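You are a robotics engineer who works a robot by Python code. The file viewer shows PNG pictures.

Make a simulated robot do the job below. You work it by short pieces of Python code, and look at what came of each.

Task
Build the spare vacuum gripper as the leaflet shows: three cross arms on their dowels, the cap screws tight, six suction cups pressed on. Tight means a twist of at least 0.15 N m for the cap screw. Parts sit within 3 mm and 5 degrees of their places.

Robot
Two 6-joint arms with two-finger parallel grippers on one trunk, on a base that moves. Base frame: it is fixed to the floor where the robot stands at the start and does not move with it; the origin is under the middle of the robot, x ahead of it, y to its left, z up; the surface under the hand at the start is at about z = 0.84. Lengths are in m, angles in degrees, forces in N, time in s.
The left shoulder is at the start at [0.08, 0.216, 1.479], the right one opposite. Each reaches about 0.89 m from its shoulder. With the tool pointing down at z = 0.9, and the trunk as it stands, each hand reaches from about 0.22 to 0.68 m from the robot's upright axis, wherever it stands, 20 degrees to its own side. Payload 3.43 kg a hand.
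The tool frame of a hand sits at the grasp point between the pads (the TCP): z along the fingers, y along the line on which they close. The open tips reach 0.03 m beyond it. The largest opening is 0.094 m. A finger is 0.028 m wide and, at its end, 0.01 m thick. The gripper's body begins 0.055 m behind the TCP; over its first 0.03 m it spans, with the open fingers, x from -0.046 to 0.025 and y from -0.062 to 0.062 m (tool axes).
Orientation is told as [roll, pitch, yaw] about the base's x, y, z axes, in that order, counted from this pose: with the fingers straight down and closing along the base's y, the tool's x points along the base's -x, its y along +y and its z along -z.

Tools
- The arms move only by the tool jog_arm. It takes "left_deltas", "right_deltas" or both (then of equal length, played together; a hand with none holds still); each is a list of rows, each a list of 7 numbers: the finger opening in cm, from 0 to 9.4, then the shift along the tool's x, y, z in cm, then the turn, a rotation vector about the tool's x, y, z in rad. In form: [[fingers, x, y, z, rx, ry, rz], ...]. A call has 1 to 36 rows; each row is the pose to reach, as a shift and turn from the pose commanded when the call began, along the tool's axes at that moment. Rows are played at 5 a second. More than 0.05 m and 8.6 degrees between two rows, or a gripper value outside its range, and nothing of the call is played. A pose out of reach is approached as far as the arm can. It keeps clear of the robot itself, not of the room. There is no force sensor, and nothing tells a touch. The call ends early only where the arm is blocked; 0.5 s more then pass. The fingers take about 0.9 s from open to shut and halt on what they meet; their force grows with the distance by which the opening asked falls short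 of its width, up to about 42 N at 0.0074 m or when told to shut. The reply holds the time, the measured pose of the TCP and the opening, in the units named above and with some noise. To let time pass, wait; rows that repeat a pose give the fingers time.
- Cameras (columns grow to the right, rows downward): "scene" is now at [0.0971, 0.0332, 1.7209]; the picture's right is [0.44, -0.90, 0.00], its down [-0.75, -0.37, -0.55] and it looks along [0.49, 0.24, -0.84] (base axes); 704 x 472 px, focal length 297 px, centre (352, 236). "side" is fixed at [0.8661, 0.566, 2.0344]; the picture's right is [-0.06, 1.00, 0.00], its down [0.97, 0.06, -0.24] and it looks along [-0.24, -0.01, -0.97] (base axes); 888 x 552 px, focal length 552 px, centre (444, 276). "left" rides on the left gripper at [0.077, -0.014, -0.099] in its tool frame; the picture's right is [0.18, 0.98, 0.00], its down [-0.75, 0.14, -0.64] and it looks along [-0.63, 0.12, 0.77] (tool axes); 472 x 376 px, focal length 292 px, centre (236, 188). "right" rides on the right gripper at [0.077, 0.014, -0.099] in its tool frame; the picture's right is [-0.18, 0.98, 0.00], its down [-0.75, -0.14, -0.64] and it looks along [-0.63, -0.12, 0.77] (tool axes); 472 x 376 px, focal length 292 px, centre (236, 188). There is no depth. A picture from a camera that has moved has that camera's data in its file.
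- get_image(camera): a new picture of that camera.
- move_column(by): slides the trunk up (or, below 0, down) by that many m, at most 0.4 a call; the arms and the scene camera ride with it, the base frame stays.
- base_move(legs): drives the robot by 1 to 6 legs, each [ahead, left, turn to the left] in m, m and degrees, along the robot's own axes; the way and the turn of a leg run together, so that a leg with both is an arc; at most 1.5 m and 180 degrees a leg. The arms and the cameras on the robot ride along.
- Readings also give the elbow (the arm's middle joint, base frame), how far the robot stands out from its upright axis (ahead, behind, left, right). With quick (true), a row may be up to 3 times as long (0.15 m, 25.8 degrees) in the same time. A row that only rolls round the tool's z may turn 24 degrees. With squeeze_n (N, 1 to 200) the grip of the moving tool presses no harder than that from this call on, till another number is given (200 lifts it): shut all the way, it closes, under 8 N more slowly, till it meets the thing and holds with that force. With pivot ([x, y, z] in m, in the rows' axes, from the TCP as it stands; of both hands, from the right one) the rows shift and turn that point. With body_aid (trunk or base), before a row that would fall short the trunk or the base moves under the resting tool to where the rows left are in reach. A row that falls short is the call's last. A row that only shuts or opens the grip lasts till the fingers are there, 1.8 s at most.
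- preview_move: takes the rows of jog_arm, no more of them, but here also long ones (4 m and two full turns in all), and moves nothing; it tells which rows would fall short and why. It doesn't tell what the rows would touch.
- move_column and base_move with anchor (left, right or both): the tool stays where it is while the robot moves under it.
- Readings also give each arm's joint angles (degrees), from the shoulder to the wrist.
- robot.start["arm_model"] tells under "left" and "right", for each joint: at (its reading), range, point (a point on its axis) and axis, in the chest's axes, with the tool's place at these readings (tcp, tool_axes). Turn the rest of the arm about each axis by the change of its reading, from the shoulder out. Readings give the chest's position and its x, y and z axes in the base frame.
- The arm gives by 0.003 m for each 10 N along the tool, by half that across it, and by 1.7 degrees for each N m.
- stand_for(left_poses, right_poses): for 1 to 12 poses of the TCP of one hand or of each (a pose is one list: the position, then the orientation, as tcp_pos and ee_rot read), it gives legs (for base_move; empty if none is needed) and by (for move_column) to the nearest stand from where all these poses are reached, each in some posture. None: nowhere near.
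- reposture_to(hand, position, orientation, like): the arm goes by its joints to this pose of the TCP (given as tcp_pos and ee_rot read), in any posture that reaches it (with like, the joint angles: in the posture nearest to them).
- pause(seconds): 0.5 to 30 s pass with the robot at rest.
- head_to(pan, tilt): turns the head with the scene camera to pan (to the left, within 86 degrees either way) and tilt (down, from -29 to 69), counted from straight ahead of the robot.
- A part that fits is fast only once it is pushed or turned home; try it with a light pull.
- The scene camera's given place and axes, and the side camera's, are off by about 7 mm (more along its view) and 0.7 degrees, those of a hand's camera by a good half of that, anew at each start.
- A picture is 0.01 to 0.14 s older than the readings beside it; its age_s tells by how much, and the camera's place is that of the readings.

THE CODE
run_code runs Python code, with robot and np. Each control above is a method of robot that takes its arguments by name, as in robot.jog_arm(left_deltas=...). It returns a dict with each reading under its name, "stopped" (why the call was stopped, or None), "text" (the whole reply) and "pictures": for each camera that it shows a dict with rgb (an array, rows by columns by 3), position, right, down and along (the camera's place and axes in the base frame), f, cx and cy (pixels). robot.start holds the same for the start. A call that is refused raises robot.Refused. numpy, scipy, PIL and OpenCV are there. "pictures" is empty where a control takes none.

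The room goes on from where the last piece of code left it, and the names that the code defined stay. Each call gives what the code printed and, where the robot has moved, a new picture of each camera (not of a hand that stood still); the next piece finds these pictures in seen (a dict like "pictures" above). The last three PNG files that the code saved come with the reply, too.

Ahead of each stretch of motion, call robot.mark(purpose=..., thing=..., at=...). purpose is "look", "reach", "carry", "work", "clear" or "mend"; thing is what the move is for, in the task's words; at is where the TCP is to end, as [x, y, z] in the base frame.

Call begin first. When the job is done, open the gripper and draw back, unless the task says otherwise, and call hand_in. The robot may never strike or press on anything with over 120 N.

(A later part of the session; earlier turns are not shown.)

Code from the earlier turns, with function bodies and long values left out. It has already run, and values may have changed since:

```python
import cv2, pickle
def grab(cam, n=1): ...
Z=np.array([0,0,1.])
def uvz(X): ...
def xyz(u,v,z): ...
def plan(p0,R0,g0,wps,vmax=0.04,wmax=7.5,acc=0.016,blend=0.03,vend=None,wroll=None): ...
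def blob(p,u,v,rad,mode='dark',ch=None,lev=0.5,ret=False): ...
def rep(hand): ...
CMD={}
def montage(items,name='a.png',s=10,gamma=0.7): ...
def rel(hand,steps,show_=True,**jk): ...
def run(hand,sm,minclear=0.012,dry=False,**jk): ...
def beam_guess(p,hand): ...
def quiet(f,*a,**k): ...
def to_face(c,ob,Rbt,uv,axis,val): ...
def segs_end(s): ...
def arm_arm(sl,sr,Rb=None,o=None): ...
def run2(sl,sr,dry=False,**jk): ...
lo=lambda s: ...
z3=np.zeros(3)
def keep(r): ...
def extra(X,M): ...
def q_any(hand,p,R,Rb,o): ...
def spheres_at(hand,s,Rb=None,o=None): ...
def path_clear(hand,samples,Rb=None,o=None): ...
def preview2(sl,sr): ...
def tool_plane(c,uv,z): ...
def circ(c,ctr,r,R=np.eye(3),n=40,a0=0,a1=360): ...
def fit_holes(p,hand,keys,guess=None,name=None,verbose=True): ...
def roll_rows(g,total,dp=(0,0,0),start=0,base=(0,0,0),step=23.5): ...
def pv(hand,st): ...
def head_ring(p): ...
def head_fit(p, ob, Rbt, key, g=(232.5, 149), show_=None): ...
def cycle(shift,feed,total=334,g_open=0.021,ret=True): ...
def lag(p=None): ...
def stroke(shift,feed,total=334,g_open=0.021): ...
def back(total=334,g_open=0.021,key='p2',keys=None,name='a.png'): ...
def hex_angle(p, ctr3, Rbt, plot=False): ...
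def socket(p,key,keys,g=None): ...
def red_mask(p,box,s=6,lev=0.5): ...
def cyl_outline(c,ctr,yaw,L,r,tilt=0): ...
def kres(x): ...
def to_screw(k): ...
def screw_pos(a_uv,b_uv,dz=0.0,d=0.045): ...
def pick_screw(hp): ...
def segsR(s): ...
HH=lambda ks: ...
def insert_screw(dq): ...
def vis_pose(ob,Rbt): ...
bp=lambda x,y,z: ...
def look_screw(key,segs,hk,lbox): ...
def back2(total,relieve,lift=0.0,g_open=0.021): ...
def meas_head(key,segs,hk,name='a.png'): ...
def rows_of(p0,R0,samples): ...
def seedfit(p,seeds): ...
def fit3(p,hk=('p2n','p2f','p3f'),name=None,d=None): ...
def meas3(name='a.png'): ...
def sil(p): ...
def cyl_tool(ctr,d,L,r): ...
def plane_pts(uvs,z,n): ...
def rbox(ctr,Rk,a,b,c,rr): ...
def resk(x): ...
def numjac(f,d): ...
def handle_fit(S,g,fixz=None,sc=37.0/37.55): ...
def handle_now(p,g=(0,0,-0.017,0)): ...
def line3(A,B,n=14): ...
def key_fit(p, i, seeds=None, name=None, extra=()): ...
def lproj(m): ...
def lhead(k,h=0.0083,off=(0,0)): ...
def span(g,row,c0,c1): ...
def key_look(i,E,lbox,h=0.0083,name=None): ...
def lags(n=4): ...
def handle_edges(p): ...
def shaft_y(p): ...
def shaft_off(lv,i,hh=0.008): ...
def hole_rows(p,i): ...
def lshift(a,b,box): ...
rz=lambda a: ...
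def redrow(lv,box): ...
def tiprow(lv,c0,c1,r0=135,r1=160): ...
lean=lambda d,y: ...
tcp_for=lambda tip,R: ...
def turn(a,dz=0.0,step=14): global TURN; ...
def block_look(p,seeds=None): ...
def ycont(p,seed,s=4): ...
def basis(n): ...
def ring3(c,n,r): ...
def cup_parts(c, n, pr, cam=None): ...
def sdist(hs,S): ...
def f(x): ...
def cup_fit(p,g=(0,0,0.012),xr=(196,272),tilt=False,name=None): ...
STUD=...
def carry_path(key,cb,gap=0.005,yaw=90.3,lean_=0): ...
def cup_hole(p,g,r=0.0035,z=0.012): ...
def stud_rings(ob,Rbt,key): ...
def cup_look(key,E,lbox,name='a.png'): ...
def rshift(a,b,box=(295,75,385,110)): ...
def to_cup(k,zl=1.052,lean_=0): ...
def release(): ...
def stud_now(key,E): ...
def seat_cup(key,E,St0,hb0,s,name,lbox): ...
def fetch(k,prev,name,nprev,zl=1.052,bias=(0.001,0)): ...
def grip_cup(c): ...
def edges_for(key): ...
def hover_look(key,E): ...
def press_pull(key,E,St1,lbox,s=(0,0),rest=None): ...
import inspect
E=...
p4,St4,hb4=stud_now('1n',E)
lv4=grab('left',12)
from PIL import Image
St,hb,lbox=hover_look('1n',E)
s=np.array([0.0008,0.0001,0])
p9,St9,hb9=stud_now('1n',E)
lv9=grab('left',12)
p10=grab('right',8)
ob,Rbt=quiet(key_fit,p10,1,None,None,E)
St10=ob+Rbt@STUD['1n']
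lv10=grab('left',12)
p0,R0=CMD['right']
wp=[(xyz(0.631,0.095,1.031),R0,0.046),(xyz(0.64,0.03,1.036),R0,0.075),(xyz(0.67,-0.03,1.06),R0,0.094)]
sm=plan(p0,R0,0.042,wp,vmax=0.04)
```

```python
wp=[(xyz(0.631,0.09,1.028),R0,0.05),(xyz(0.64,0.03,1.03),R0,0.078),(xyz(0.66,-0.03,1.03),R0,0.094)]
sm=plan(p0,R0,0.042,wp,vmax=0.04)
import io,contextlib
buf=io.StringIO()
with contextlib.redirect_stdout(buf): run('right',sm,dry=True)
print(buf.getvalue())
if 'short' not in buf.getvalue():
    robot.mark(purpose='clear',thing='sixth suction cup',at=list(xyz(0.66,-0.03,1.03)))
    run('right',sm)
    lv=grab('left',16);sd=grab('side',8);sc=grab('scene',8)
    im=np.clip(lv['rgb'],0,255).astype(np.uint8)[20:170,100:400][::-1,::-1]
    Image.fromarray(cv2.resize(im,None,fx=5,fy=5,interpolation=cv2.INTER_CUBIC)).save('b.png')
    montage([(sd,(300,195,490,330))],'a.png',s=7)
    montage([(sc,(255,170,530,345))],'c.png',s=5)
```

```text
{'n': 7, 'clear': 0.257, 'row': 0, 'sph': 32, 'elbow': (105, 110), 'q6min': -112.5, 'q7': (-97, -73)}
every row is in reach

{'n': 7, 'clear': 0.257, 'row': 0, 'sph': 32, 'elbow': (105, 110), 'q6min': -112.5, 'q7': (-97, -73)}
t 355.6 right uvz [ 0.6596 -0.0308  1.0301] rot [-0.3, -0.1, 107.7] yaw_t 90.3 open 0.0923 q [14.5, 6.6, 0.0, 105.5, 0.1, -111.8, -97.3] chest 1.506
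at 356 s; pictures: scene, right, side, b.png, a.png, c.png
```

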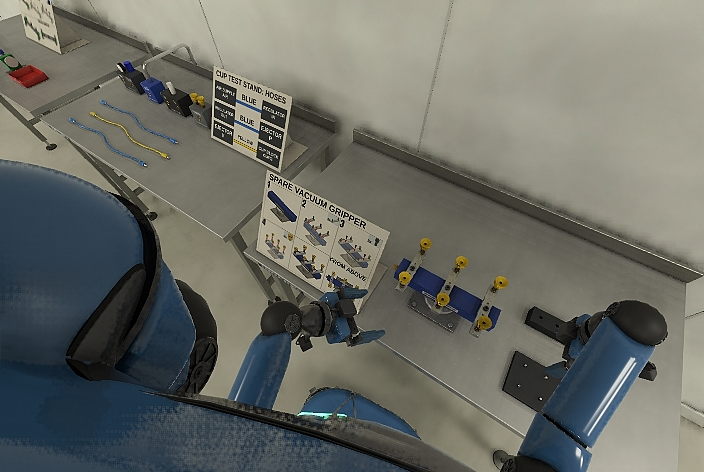

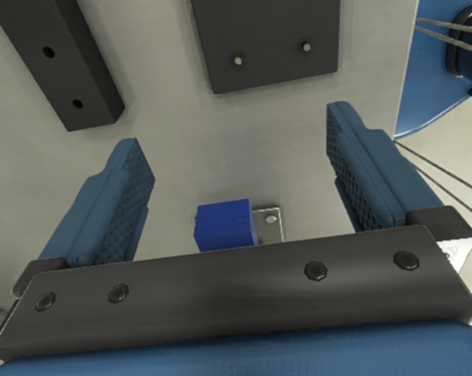

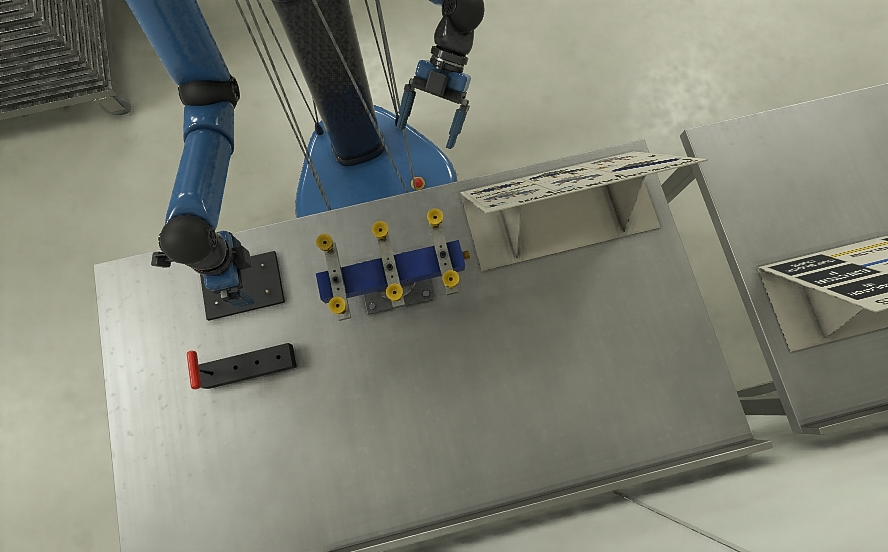

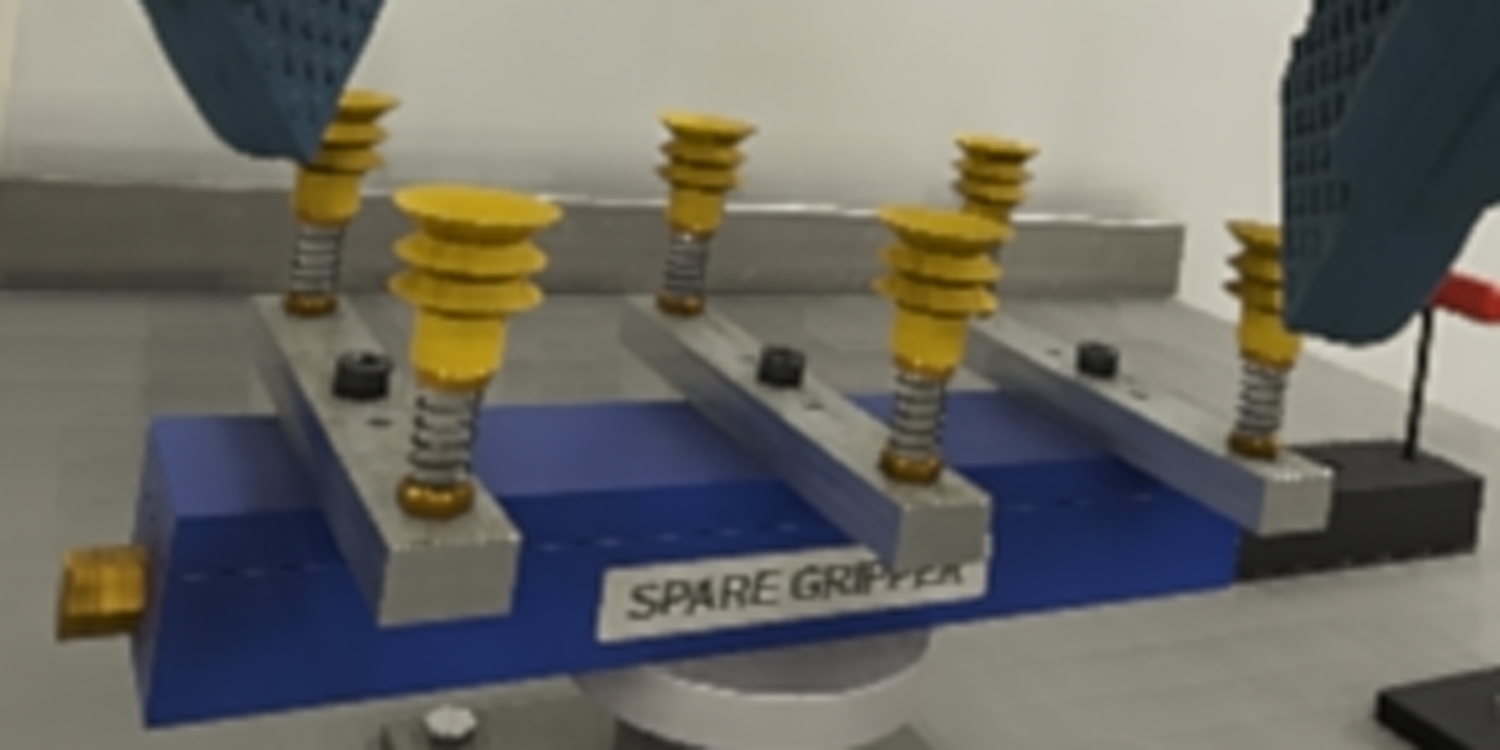

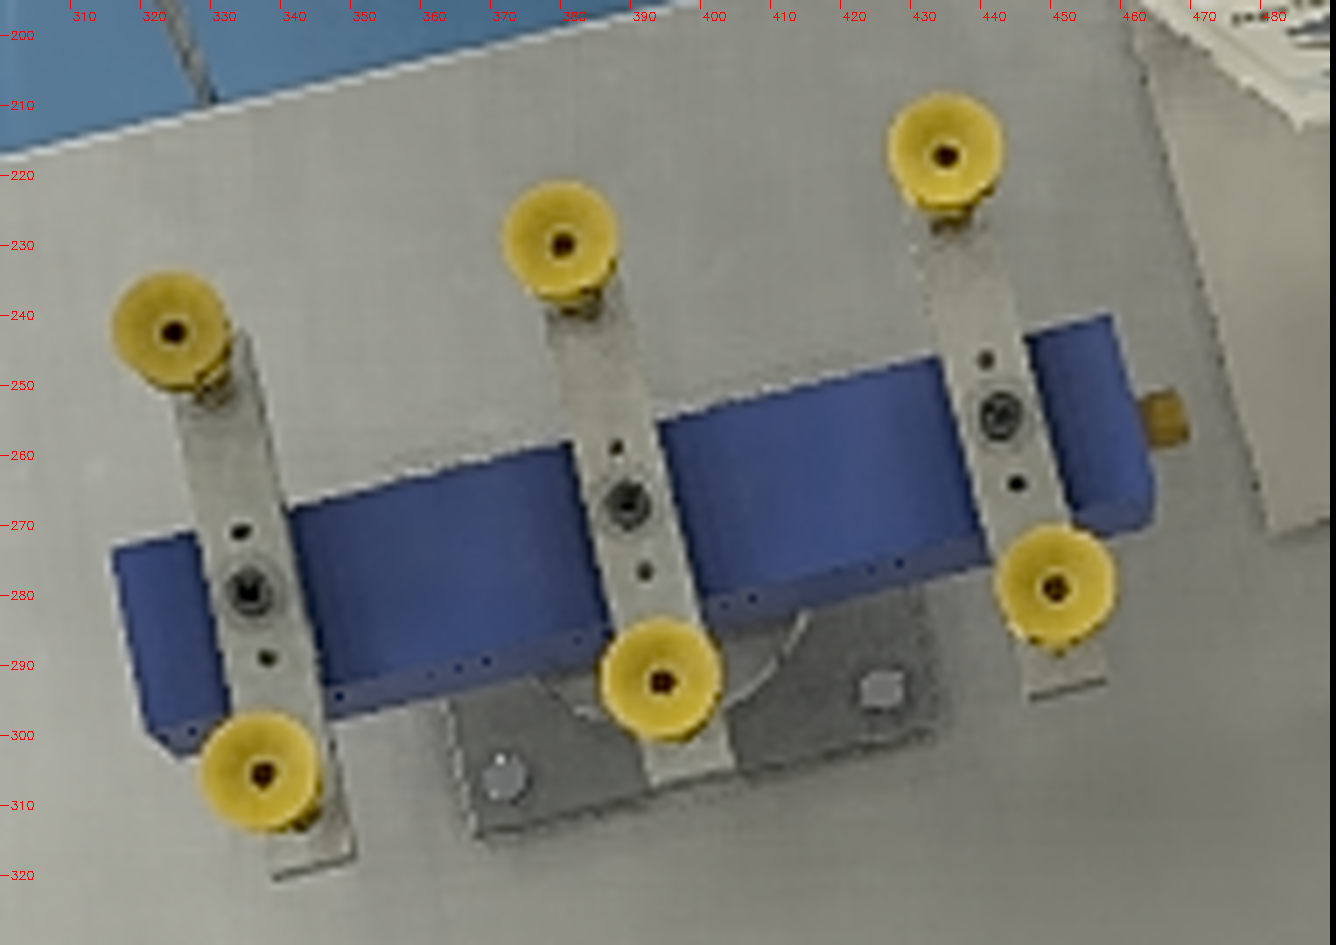

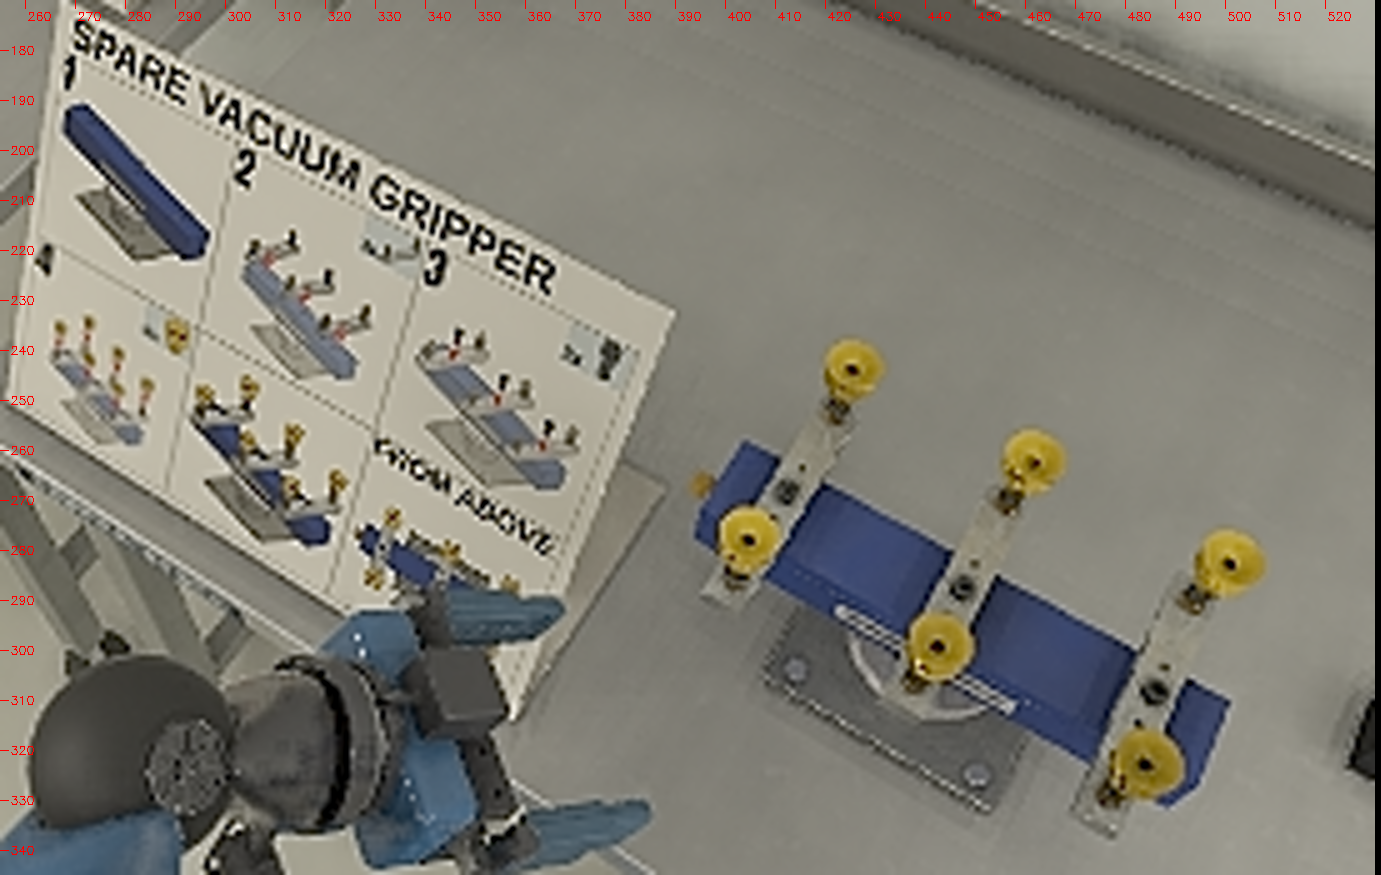

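```python
sd=grab('side',16);I=sd['rgb'].astype(np.float32)
Yl=np.clip((I[...,0]+I[...,1])/2-I[...,2]-25,0,45)/45
seeds={'1n':(324.3,242.2),'2n':(380.1,229.6),'3n':(435,216.8),'1f':(337.3,305.3),'2f':(394.4,292),'3f':(450.7,278.6)}
P=[];Q=[]
for k,q in seeds.items():
    b=blob(sd,q[0],q[1],2.6);b=blob(sd,b[0],b[1],2.4)
    d=sd['along']*sd['f']+sd['right']*(b[0]-sd['cx'])+sd['down']*(b[1]-sd['cy']) if isinstance(sd['along'],np.ndarray) else None
    d=np.array(sd['along'])*sd['f']+np.array(sd['right'])*(b[0]-sd['cx'])+np.array(sd['down'])*(b[1]-sd['cy'])
    o=np.array(sd['position']);X_=o+d*(1.012-o[2])/d[2];P.append(uvz(X_)[:2]);Q.append(STUD[k][:2])
P=np.array(P);Q=np.array(Q)
zp=(P-P.mean(0))@[1,1j];zq=(Q-Q.mean(0))@[1,1j];c=(zp*zq.conj()).sum()/(abs(zq)**2).sum()
print('scale %.3f'%abs(c),'residuals mm',np.round(abs(zp-c*zq)*1e3,2))
s0=robot.start['pictures']['side']['rgb']
Image.fromarray(np.vstack([cv2.resize(np.asarray(s0,np.uint8)[120:420,80:760],None,fx=2,fy=2),cv2.resize(np.clip(I,0,255).astype(np.uint8)[120:420,80:760],None,fx=2,fy=2)])).save('a.png')
```

```text
scale 0.995 residuals mm [0.2  0.23 0.17 0.28 0.31 0.13]
at 356 s; pictures: a.png
```

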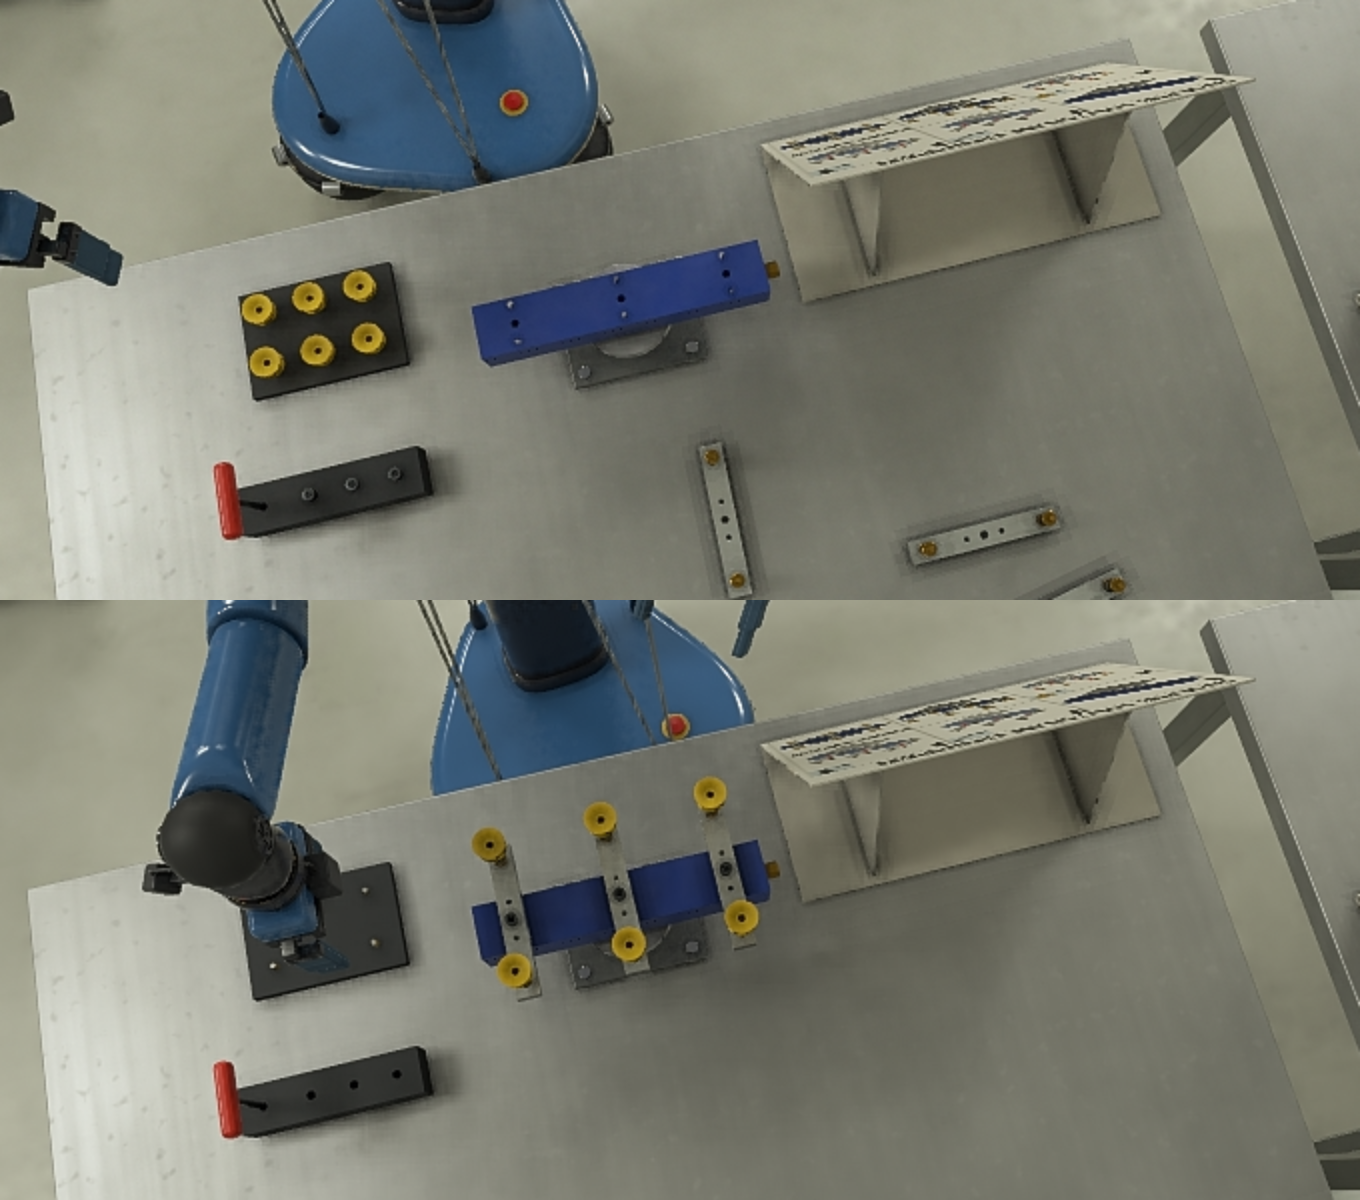

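Request:
hand_in()

```text
Handed in.
```

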